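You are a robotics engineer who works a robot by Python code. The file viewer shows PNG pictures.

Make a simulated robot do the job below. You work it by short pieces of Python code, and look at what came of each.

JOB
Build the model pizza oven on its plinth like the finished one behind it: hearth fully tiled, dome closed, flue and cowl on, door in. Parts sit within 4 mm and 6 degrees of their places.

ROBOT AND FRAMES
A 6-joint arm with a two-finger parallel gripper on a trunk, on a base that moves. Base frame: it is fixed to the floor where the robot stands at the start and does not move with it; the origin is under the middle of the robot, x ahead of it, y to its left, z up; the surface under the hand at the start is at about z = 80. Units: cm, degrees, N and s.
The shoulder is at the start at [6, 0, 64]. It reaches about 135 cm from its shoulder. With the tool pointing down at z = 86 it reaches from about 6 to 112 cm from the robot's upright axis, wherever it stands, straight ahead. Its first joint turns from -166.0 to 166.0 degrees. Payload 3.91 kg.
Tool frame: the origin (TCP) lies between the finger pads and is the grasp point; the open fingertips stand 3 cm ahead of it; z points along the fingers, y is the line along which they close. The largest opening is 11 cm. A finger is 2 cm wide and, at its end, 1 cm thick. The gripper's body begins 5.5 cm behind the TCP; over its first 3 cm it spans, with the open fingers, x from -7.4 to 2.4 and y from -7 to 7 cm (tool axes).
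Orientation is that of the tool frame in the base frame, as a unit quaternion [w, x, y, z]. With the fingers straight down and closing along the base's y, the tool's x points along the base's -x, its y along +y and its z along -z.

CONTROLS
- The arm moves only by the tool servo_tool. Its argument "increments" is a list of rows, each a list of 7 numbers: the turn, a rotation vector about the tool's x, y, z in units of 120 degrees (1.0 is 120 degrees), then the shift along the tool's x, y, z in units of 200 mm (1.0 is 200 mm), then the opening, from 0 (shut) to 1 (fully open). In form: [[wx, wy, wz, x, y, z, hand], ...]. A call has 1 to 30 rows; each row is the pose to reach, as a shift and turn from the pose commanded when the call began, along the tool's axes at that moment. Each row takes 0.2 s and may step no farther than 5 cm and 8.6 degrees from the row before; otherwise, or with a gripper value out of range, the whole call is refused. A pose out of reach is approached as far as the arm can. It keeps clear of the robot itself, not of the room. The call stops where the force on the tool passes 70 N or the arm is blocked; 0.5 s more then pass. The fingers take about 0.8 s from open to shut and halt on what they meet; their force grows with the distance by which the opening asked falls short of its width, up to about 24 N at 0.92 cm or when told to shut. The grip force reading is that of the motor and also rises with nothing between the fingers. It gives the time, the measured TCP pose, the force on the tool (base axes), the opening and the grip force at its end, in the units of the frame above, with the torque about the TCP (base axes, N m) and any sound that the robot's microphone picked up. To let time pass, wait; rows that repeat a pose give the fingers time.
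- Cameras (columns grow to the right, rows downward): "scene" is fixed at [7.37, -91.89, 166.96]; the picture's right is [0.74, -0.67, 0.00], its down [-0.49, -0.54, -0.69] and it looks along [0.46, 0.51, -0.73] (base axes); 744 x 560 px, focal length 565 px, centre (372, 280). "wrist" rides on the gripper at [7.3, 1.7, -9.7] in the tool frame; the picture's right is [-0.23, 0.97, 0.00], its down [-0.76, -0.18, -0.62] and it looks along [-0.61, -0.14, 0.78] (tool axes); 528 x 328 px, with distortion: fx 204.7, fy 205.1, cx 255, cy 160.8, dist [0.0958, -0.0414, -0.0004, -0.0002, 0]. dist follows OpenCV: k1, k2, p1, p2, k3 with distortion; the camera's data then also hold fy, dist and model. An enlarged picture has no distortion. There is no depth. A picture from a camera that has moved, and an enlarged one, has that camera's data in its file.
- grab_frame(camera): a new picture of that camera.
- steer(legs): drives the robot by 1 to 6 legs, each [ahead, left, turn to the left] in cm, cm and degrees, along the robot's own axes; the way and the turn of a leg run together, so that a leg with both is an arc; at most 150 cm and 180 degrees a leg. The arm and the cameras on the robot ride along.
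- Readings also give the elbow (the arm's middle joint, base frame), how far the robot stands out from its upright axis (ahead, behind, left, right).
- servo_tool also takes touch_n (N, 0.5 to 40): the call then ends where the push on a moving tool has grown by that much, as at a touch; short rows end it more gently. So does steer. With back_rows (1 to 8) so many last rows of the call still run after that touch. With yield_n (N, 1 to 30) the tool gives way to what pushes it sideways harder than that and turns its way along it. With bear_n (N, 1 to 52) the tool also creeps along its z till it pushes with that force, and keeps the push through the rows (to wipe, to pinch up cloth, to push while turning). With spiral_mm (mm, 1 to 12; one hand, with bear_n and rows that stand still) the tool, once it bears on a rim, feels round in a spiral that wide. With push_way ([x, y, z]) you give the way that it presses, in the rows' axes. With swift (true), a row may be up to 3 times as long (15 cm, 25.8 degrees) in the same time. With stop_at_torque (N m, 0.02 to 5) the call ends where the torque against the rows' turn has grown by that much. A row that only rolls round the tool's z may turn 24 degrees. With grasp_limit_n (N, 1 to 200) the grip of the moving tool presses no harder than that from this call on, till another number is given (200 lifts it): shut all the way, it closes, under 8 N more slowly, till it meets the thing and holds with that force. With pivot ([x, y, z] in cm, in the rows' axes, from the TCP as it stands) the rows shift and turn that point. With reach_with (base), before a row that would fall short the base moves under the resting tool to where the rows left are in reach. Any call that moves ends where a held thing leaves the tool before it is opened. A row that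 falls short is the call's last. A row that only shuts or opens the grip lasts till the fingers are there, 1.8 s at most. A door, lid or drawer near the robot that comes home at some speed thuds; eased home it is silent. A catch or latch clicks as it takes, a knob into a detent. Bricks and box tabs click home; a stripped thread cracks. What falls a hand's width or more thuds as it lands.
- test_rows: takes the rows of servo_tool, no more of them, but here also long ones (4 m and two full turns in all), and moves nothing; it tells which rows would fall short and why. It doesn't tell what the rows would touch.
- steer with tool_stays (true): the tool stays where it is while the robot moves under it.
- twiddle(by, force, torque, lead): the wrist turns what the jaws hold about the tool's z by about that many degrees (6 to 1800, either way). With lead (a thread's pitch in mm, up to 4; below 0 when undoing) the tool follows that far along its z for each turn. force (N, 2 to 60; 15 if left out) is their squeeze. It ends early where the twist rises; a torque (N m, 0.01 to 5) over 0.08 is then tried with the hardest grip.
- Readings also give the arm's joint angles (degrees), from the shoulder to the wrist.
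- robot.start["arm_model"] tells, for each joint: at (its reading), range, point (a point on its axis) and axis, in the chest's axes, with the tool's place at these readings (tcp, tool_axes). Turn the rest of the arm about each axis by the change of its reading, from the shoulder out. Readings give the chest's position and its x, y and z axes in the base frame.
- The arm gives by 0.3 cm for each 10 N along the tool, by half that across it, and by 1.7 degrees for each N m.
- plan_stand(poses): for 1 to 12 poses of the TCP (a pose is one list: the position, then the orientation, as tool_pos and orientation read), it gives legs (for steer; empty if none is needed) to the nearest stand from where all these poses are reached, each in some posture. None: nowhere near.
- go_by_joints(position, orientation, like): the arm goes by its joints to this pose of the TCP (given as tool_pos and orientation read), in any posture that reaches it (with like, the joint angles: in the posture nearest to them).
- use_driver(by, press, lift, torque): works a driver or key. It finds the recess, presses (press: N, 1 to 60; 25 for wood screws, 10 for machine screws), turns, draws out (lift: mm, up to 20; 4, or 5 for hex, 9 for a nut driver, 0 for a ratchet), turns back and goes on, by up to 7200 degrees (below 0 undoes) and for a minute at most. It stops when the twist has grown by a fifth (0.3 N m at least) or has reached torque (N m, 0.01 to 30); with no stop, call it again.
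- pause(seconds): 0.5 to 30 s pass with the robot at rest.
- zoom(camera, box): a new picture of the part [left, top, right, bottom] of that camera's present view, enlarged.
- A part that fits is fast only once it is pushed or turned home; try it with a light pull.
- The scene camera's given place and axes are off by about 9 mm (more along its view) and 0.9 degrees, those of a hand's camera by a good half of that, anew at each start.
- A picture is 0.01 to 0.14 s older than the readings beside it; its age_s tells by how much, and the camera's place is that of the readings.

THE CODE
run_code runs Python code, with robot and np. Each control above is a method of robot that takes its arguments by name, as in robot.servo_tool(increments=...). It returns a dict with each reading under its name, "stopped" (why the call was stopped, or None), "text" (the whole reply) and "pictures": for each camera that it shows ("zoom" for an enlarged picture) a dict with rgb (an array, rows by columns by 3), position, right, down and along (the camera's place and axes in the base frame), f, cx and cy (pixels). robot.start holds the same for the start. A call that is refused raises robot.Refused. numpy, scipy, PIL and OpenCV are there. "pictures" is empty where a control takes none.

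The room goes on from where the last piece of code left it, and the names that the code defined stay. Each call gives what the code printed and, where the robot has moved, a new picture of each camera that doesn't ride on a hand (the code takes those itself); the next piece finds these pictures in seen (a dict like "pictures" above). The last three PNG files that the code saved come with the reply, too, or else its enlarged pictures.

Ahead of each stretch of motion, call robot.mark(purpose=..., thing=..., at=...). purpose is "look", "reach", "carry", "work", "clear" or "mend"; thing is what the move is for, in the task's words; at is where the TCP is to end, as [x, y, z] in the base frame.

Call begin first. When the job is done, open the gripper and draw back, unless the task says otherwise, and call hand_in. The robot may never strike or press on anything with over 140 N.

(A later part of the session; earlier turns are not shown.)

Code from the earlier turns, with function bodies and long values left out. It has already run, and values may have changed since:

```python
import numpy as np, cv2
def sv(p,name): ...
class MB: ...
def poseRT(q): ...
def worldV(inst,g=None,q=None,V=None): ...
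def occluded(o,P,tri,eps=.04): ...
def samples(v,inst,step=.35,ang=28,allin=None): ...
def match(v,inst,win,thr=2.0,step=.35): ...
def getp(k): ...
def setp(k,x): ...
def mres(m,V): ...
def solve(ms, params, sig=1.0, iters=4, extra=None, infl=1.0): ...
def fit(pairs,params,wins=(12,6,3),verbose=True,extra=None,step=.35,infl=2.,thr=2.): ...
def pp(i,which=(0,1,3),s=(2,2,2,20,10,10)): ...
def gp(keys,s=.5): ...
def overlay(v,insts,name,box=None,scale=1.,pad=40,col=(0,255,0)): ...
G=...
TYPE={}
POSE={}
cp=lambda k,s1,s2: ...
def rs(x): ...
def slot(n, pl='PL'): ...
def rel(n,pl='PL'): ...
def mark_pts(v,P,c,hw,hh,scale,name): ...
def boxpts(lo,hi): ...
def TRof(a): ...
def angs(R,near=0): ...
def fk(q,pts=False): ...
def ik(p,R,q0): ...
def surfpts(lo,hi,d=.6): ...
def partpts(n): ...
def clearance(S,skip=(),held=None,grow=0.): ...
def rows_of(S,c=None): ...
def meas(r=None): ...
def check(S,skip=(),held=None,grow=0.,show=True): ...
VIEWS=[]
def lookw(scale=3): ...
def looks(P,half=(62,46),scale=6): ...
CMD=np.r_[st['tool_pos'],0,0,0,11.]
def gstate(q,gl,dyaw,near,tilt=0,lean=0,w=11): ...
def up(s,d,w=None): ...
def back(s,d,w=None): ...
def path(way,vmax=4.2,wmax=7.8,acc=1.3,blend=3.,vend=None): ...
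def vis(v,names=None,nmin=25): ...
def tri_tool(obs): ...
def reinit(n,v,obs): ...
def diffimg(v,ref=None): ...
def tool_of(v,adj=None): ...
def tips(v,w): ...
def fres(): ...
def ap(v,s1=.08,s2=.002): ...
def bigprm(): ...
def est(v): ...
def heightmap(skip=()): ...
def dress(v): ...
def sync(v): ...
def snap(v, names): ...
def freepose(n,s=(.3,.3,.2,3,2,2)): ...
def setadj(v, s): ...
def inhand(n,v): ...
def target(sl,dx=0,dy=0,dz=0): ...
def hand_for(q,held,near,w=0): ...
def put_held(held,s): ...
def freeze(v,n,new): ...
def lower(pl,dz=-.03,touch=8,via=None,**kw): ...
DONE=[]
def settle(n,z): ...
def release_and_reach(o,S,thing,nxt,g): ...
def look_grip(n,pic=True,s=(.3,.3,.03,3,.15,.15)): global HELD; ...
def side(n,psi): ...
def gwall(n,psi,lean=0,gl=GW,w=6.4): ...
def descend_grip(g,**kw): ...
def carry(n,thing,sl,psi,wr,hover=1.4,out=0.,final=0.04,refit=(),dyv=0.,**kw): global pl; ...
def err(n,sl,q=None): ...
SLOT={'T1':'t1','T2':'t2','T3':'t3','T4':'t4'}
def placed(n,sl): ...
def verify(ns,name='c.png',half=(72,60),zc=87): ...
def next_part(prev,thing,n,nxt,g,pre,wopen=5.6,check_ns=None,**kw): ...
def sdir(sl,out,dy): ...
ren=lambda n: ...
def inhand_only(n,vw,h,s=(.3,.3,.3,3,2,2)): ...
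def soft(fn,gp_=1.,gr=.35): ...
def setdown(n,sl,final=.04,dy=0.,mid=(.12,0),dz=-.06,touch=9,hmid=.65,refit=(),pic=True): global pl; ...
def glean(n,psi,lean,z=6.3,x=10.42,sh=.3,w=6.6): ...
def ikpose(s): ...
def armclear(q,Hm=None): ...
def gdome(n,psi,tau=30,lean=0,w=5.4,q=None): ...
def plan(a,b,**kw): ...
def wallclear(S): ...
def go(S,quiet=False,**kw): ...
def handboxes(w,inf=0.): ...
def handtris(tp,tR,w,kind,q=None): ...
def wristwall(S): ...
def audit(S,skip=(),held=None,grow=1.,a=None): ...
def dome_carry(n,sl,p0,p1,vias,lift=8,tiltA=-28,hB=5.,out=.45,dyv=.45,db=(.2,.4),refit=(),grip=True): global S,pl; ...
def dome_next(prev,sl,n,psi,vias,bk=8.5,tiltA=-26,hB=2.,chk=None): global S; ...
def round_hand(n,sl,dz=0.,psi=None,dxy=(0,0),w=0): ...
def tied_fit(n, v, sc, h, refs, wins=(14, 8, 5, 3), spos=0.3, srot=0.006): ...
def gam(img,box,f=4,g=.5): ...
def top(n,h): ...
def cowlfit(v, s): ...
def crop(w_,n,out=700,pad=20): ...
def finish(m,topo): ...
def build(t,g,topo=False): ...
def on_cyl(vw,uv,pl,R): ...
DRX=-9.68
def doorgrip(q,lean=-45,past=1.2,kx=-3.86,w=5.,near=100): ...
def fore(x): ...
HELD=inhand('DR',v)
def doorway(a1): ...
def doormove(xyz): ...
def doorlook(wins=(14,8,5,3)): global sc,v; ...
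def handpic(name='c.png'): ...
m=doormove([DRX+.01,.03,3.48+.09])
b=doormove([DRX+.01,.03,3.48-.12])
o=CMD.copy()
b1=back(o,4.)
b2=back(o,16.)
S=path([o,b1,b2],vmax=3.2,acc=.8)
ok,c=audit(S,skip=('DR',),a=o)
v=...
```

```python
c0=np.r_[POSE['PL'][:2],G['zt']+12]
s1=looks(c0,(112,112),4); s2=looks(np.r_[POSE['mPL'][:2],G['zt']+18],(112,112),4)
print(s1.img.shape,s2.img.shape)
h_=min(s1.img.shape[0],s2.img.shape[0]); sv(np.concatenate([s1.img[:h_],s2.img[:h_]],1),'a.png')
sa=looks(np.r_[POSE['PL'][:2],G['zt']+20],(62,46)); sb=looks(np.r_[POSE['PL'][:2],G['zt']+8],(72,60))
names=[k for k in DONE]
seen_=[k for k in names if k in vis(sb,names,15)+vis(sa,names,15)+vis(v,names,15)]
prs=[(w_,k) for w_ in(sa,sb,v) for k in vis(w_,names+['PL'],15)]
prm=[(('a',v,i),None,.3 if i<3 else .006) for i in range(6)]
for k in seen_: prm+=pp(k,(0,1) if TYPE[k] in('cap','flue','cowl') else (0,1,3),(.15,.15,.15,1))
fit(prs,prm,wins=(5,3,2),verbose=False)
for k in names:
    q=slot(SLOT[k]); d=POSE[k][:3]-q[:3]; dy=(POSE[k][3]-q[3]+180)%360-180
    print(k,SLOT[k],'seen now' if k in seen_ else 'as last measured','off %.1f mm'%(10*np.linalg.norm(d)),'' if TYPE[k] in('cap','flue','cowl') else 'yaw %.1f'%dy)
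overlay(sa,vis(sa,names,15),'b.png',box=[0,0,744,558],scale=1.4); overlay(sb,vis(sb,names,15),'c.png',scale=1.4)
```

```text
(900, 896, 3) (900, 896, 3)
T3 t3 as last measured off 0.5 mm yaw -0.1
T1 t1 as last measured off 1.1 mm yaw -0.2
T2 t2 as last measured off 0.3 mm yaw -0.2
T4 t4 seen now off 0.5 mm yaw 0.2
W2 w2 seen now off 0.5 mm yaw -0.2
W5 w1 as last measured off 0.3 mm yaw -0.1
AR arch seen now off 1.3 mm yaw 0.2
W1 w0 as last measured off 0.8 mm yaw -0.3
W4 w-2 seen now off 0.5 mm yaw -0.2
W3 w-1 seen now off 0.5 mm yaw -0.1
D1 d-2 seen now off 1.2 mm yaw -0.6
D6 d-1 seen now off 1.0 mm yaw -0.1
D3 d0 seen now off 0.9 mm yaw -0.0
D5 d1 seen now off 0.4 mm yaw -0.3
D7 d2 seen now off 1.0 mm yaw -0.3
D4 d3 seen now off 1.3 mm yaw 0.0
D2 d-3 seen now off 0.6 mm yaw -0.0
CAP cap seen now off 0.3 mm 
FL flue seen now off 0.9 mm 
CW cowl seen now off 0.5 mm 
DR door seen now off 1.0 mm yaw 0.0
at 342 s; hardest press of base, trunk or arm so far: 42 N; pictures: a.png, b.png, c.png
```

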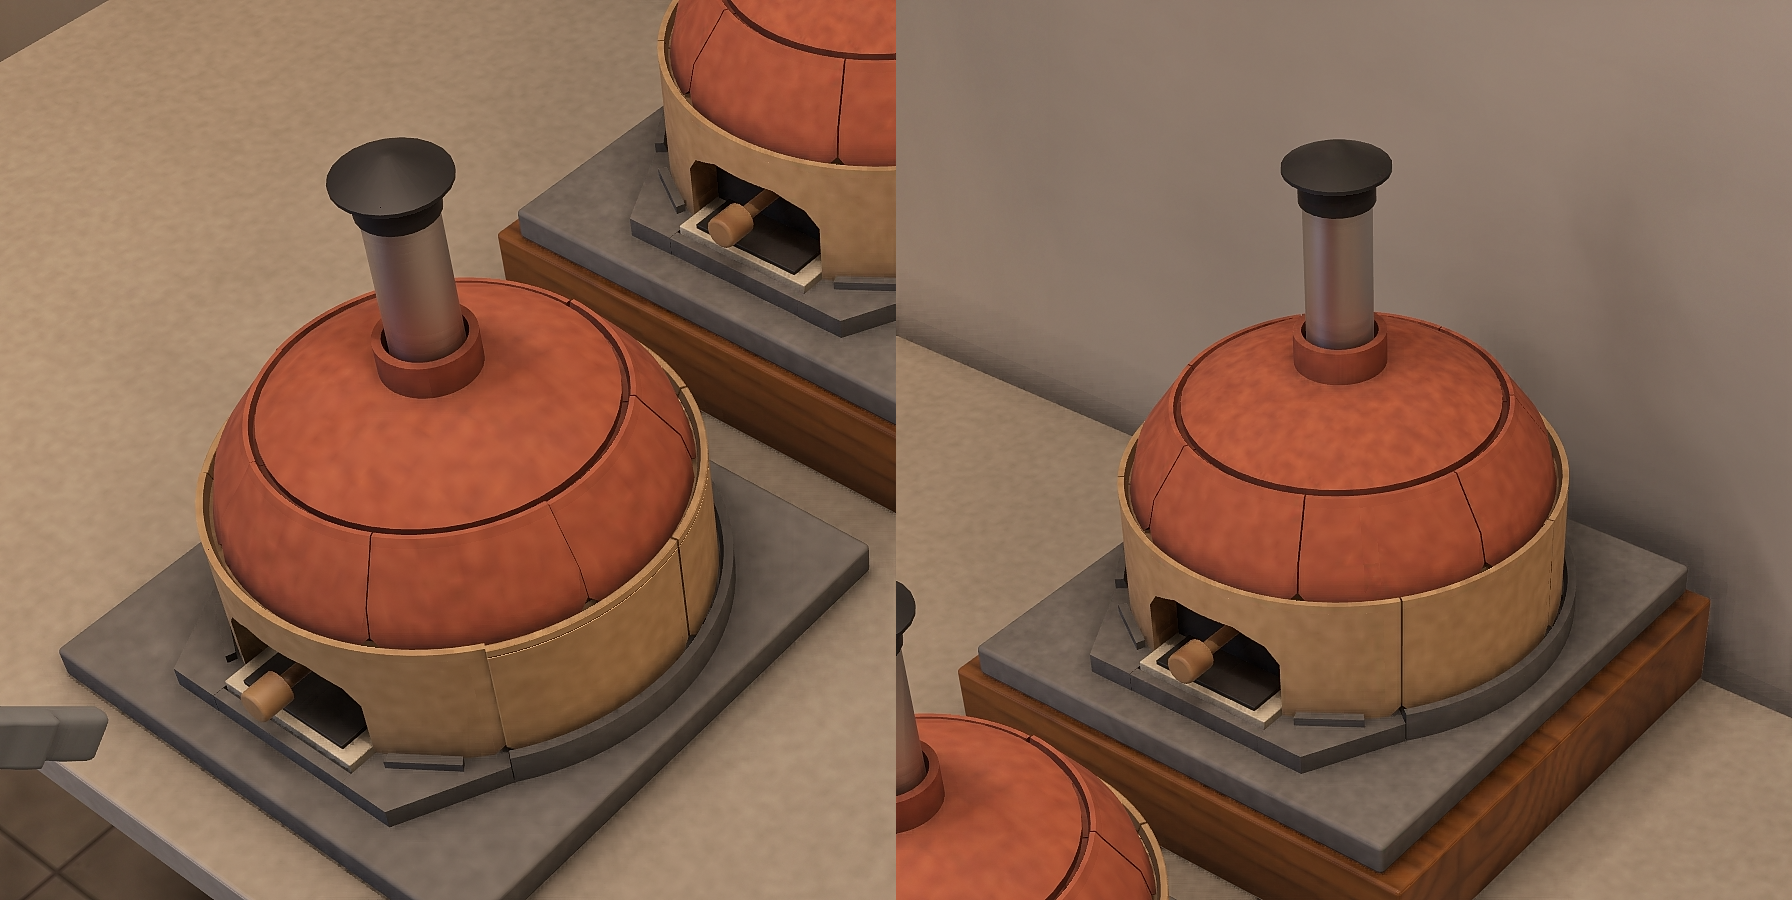

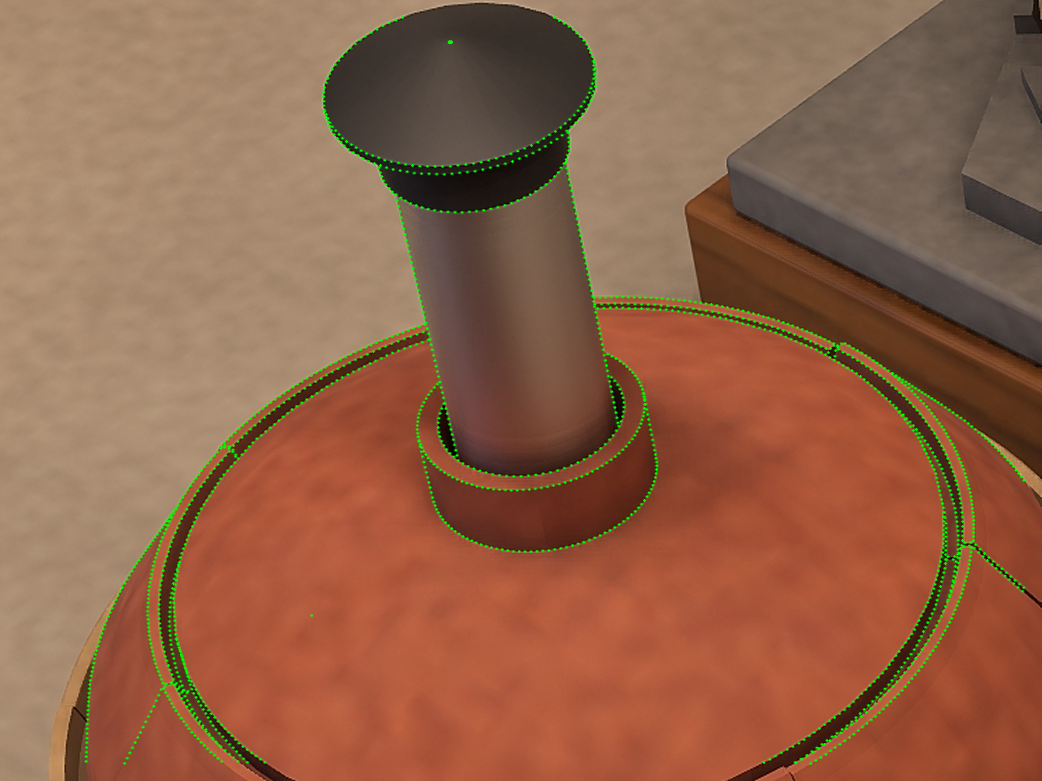

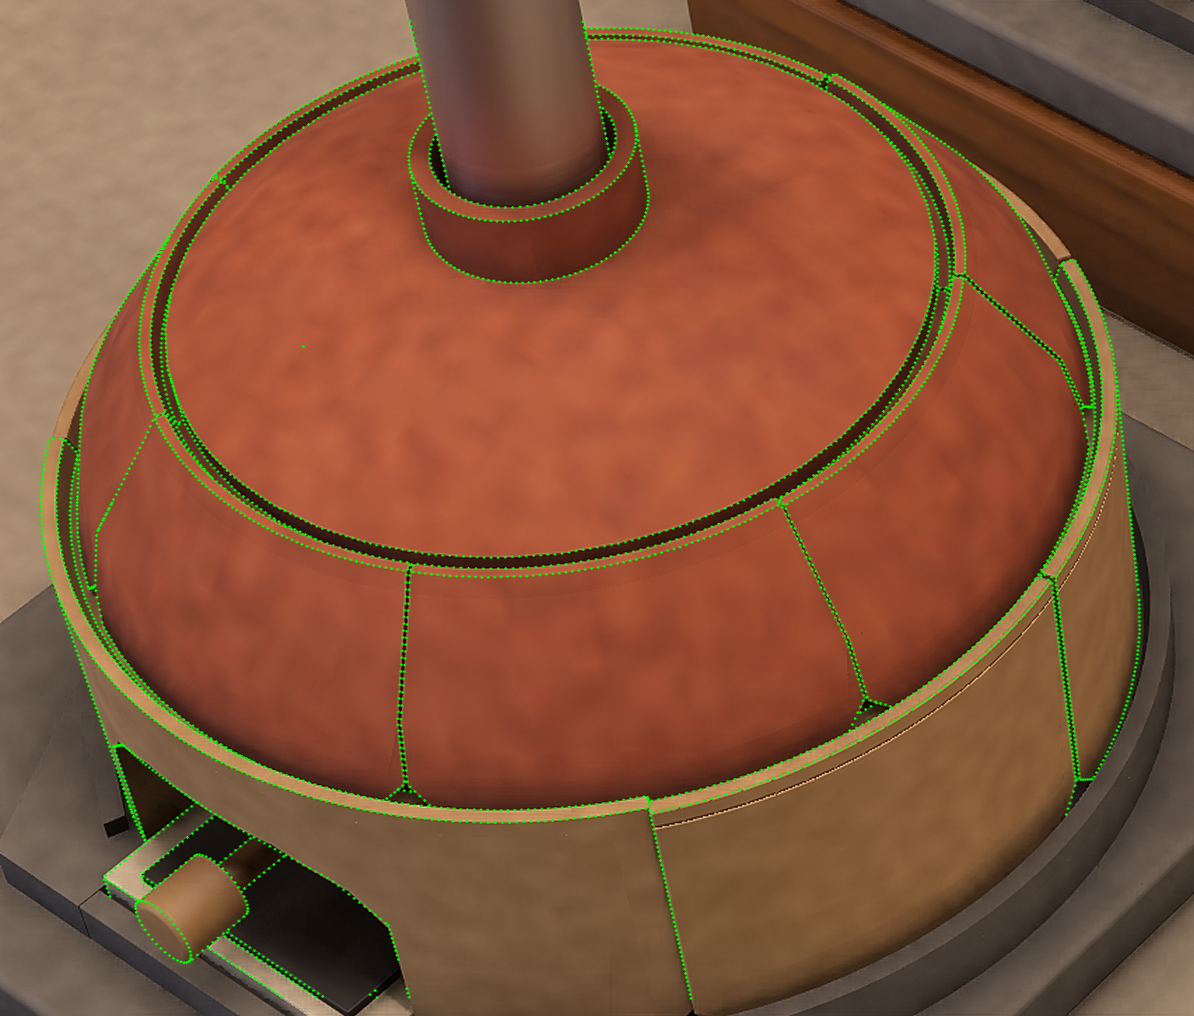

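```python
ims=[]
for i in range(0,12):
    w_=VIEWS[i]
    print(i,w_.name,w_.kind,w_.img.shape,round(w_.f))
sel=[VIEWS[i] for i in range(0,12) if VIEWS[i].kind=='scene'][:6]
T_=[cv2.resize(w_.img,(744,558)) for w_ in sel]
while len(T_)<6: T_.append(np.zeros_like(T_[0]))
sv(np.concatenate([np.concatenate(T_[:2],1),np.concatenate(T_[2:4],1)],0),'a.png'); sv(np.concatenate(T_[4:6],1),'b.png')
```

```text
0 w0 wrist (654, 1584, 3) 614
1 s1 scene (846, 744, 3) 3392
2 s2 scene (1320, 1950, 3) 1696
3 s3 scene (558, 744, 3) 3392
4 w4 wrist (654, 1584, 3) 614
5 w5 wrist (654, 1584, 3) 614
6 w6 wrist (654, 1584, 3) 614
7 s7 scene (750, 960, 3) 3392
8 w8 wrist (654, 1584, 3) 614
9 s9 scene (558, 744, 3) 3392
10 s10 scene (558, 744, 3) 3392
11 w11 wrist (654, 1584, 3) 614
at 342 s; hardest press of base, trunk or arm so far: 42 N; pictures: a.png, b.png
```

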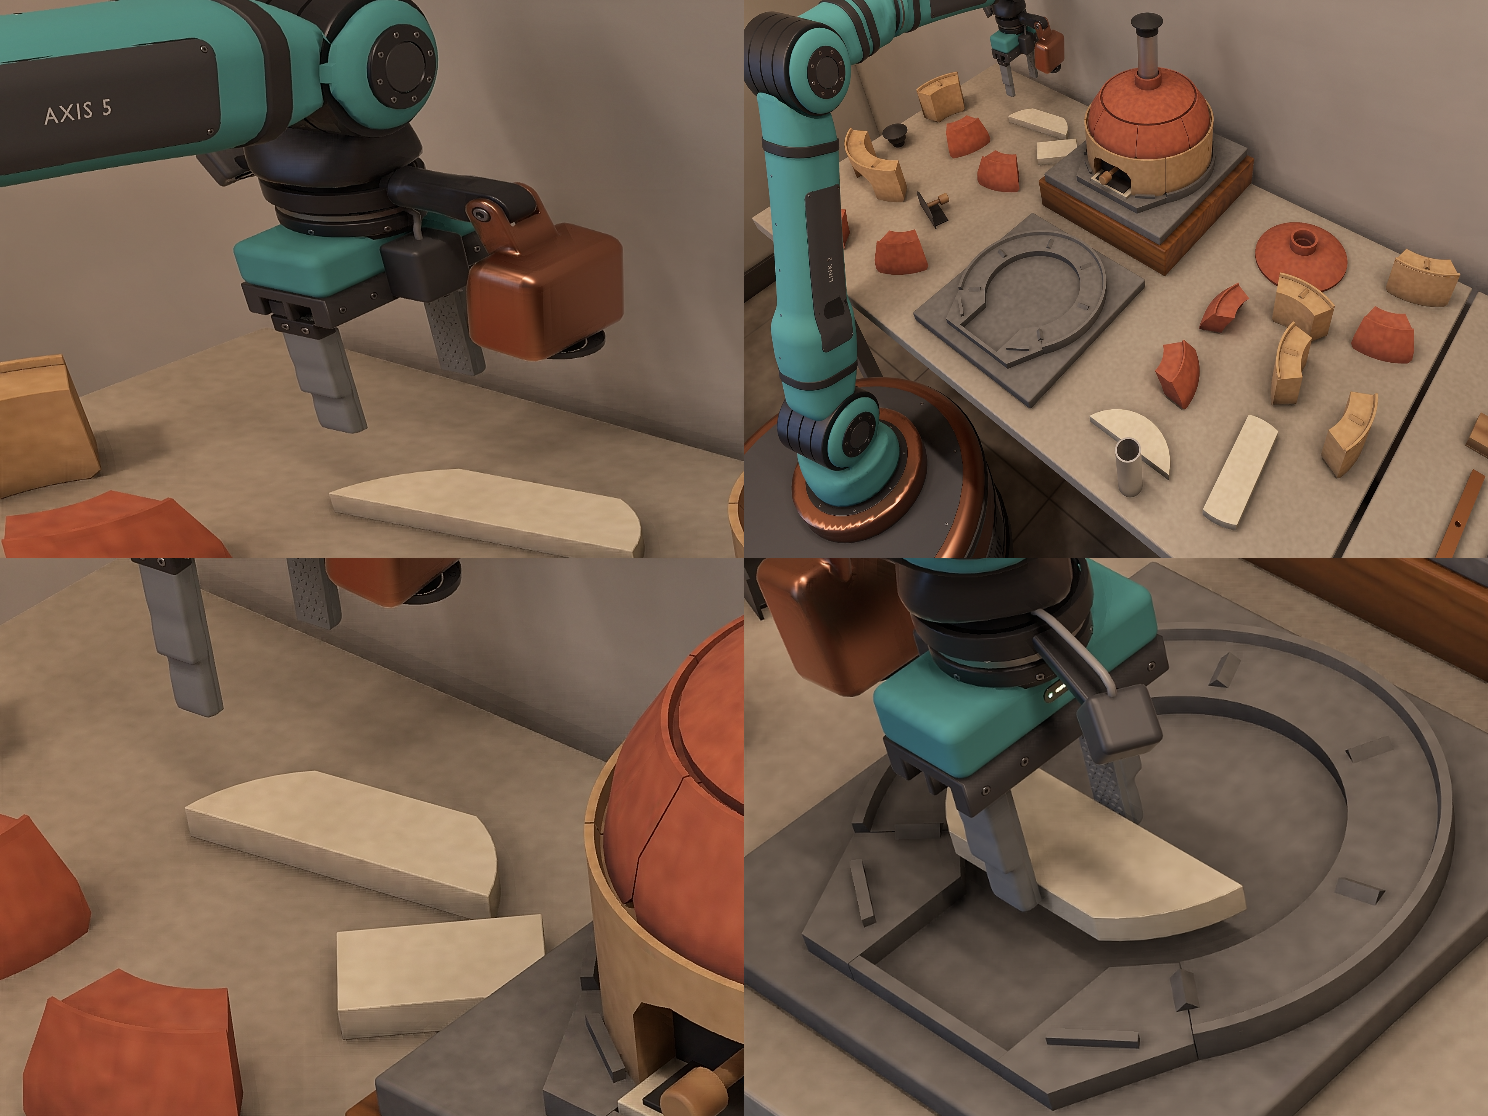

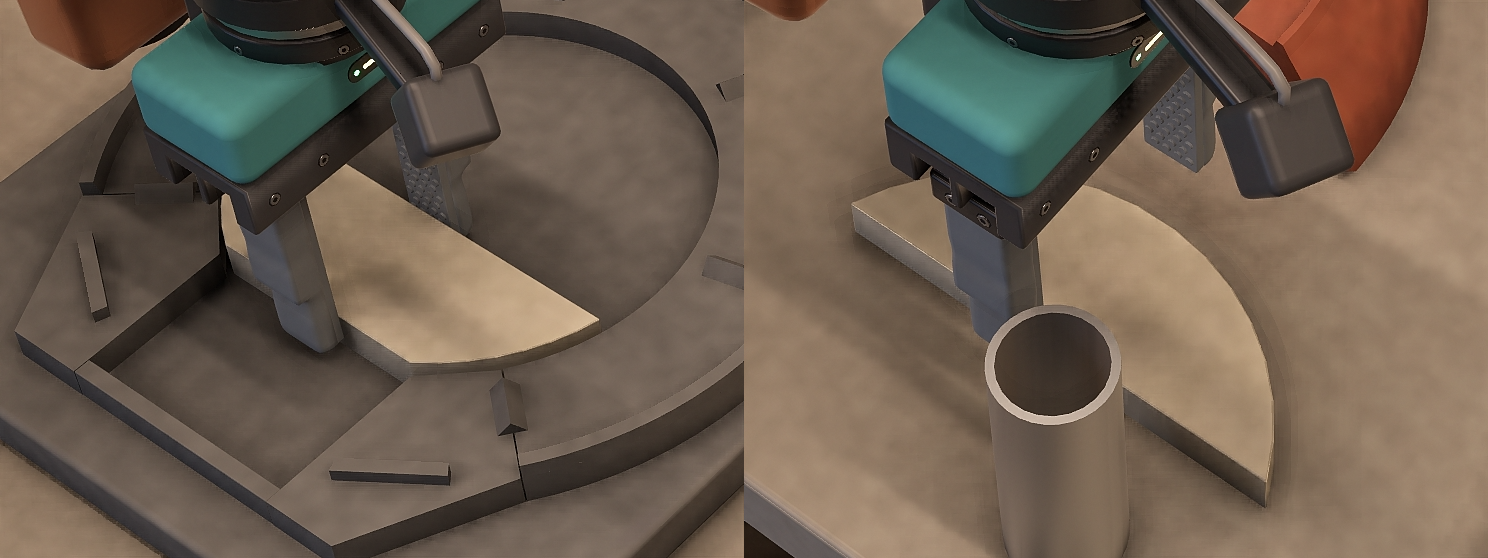

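Request:
hand_in()

```text
Handed in.
```

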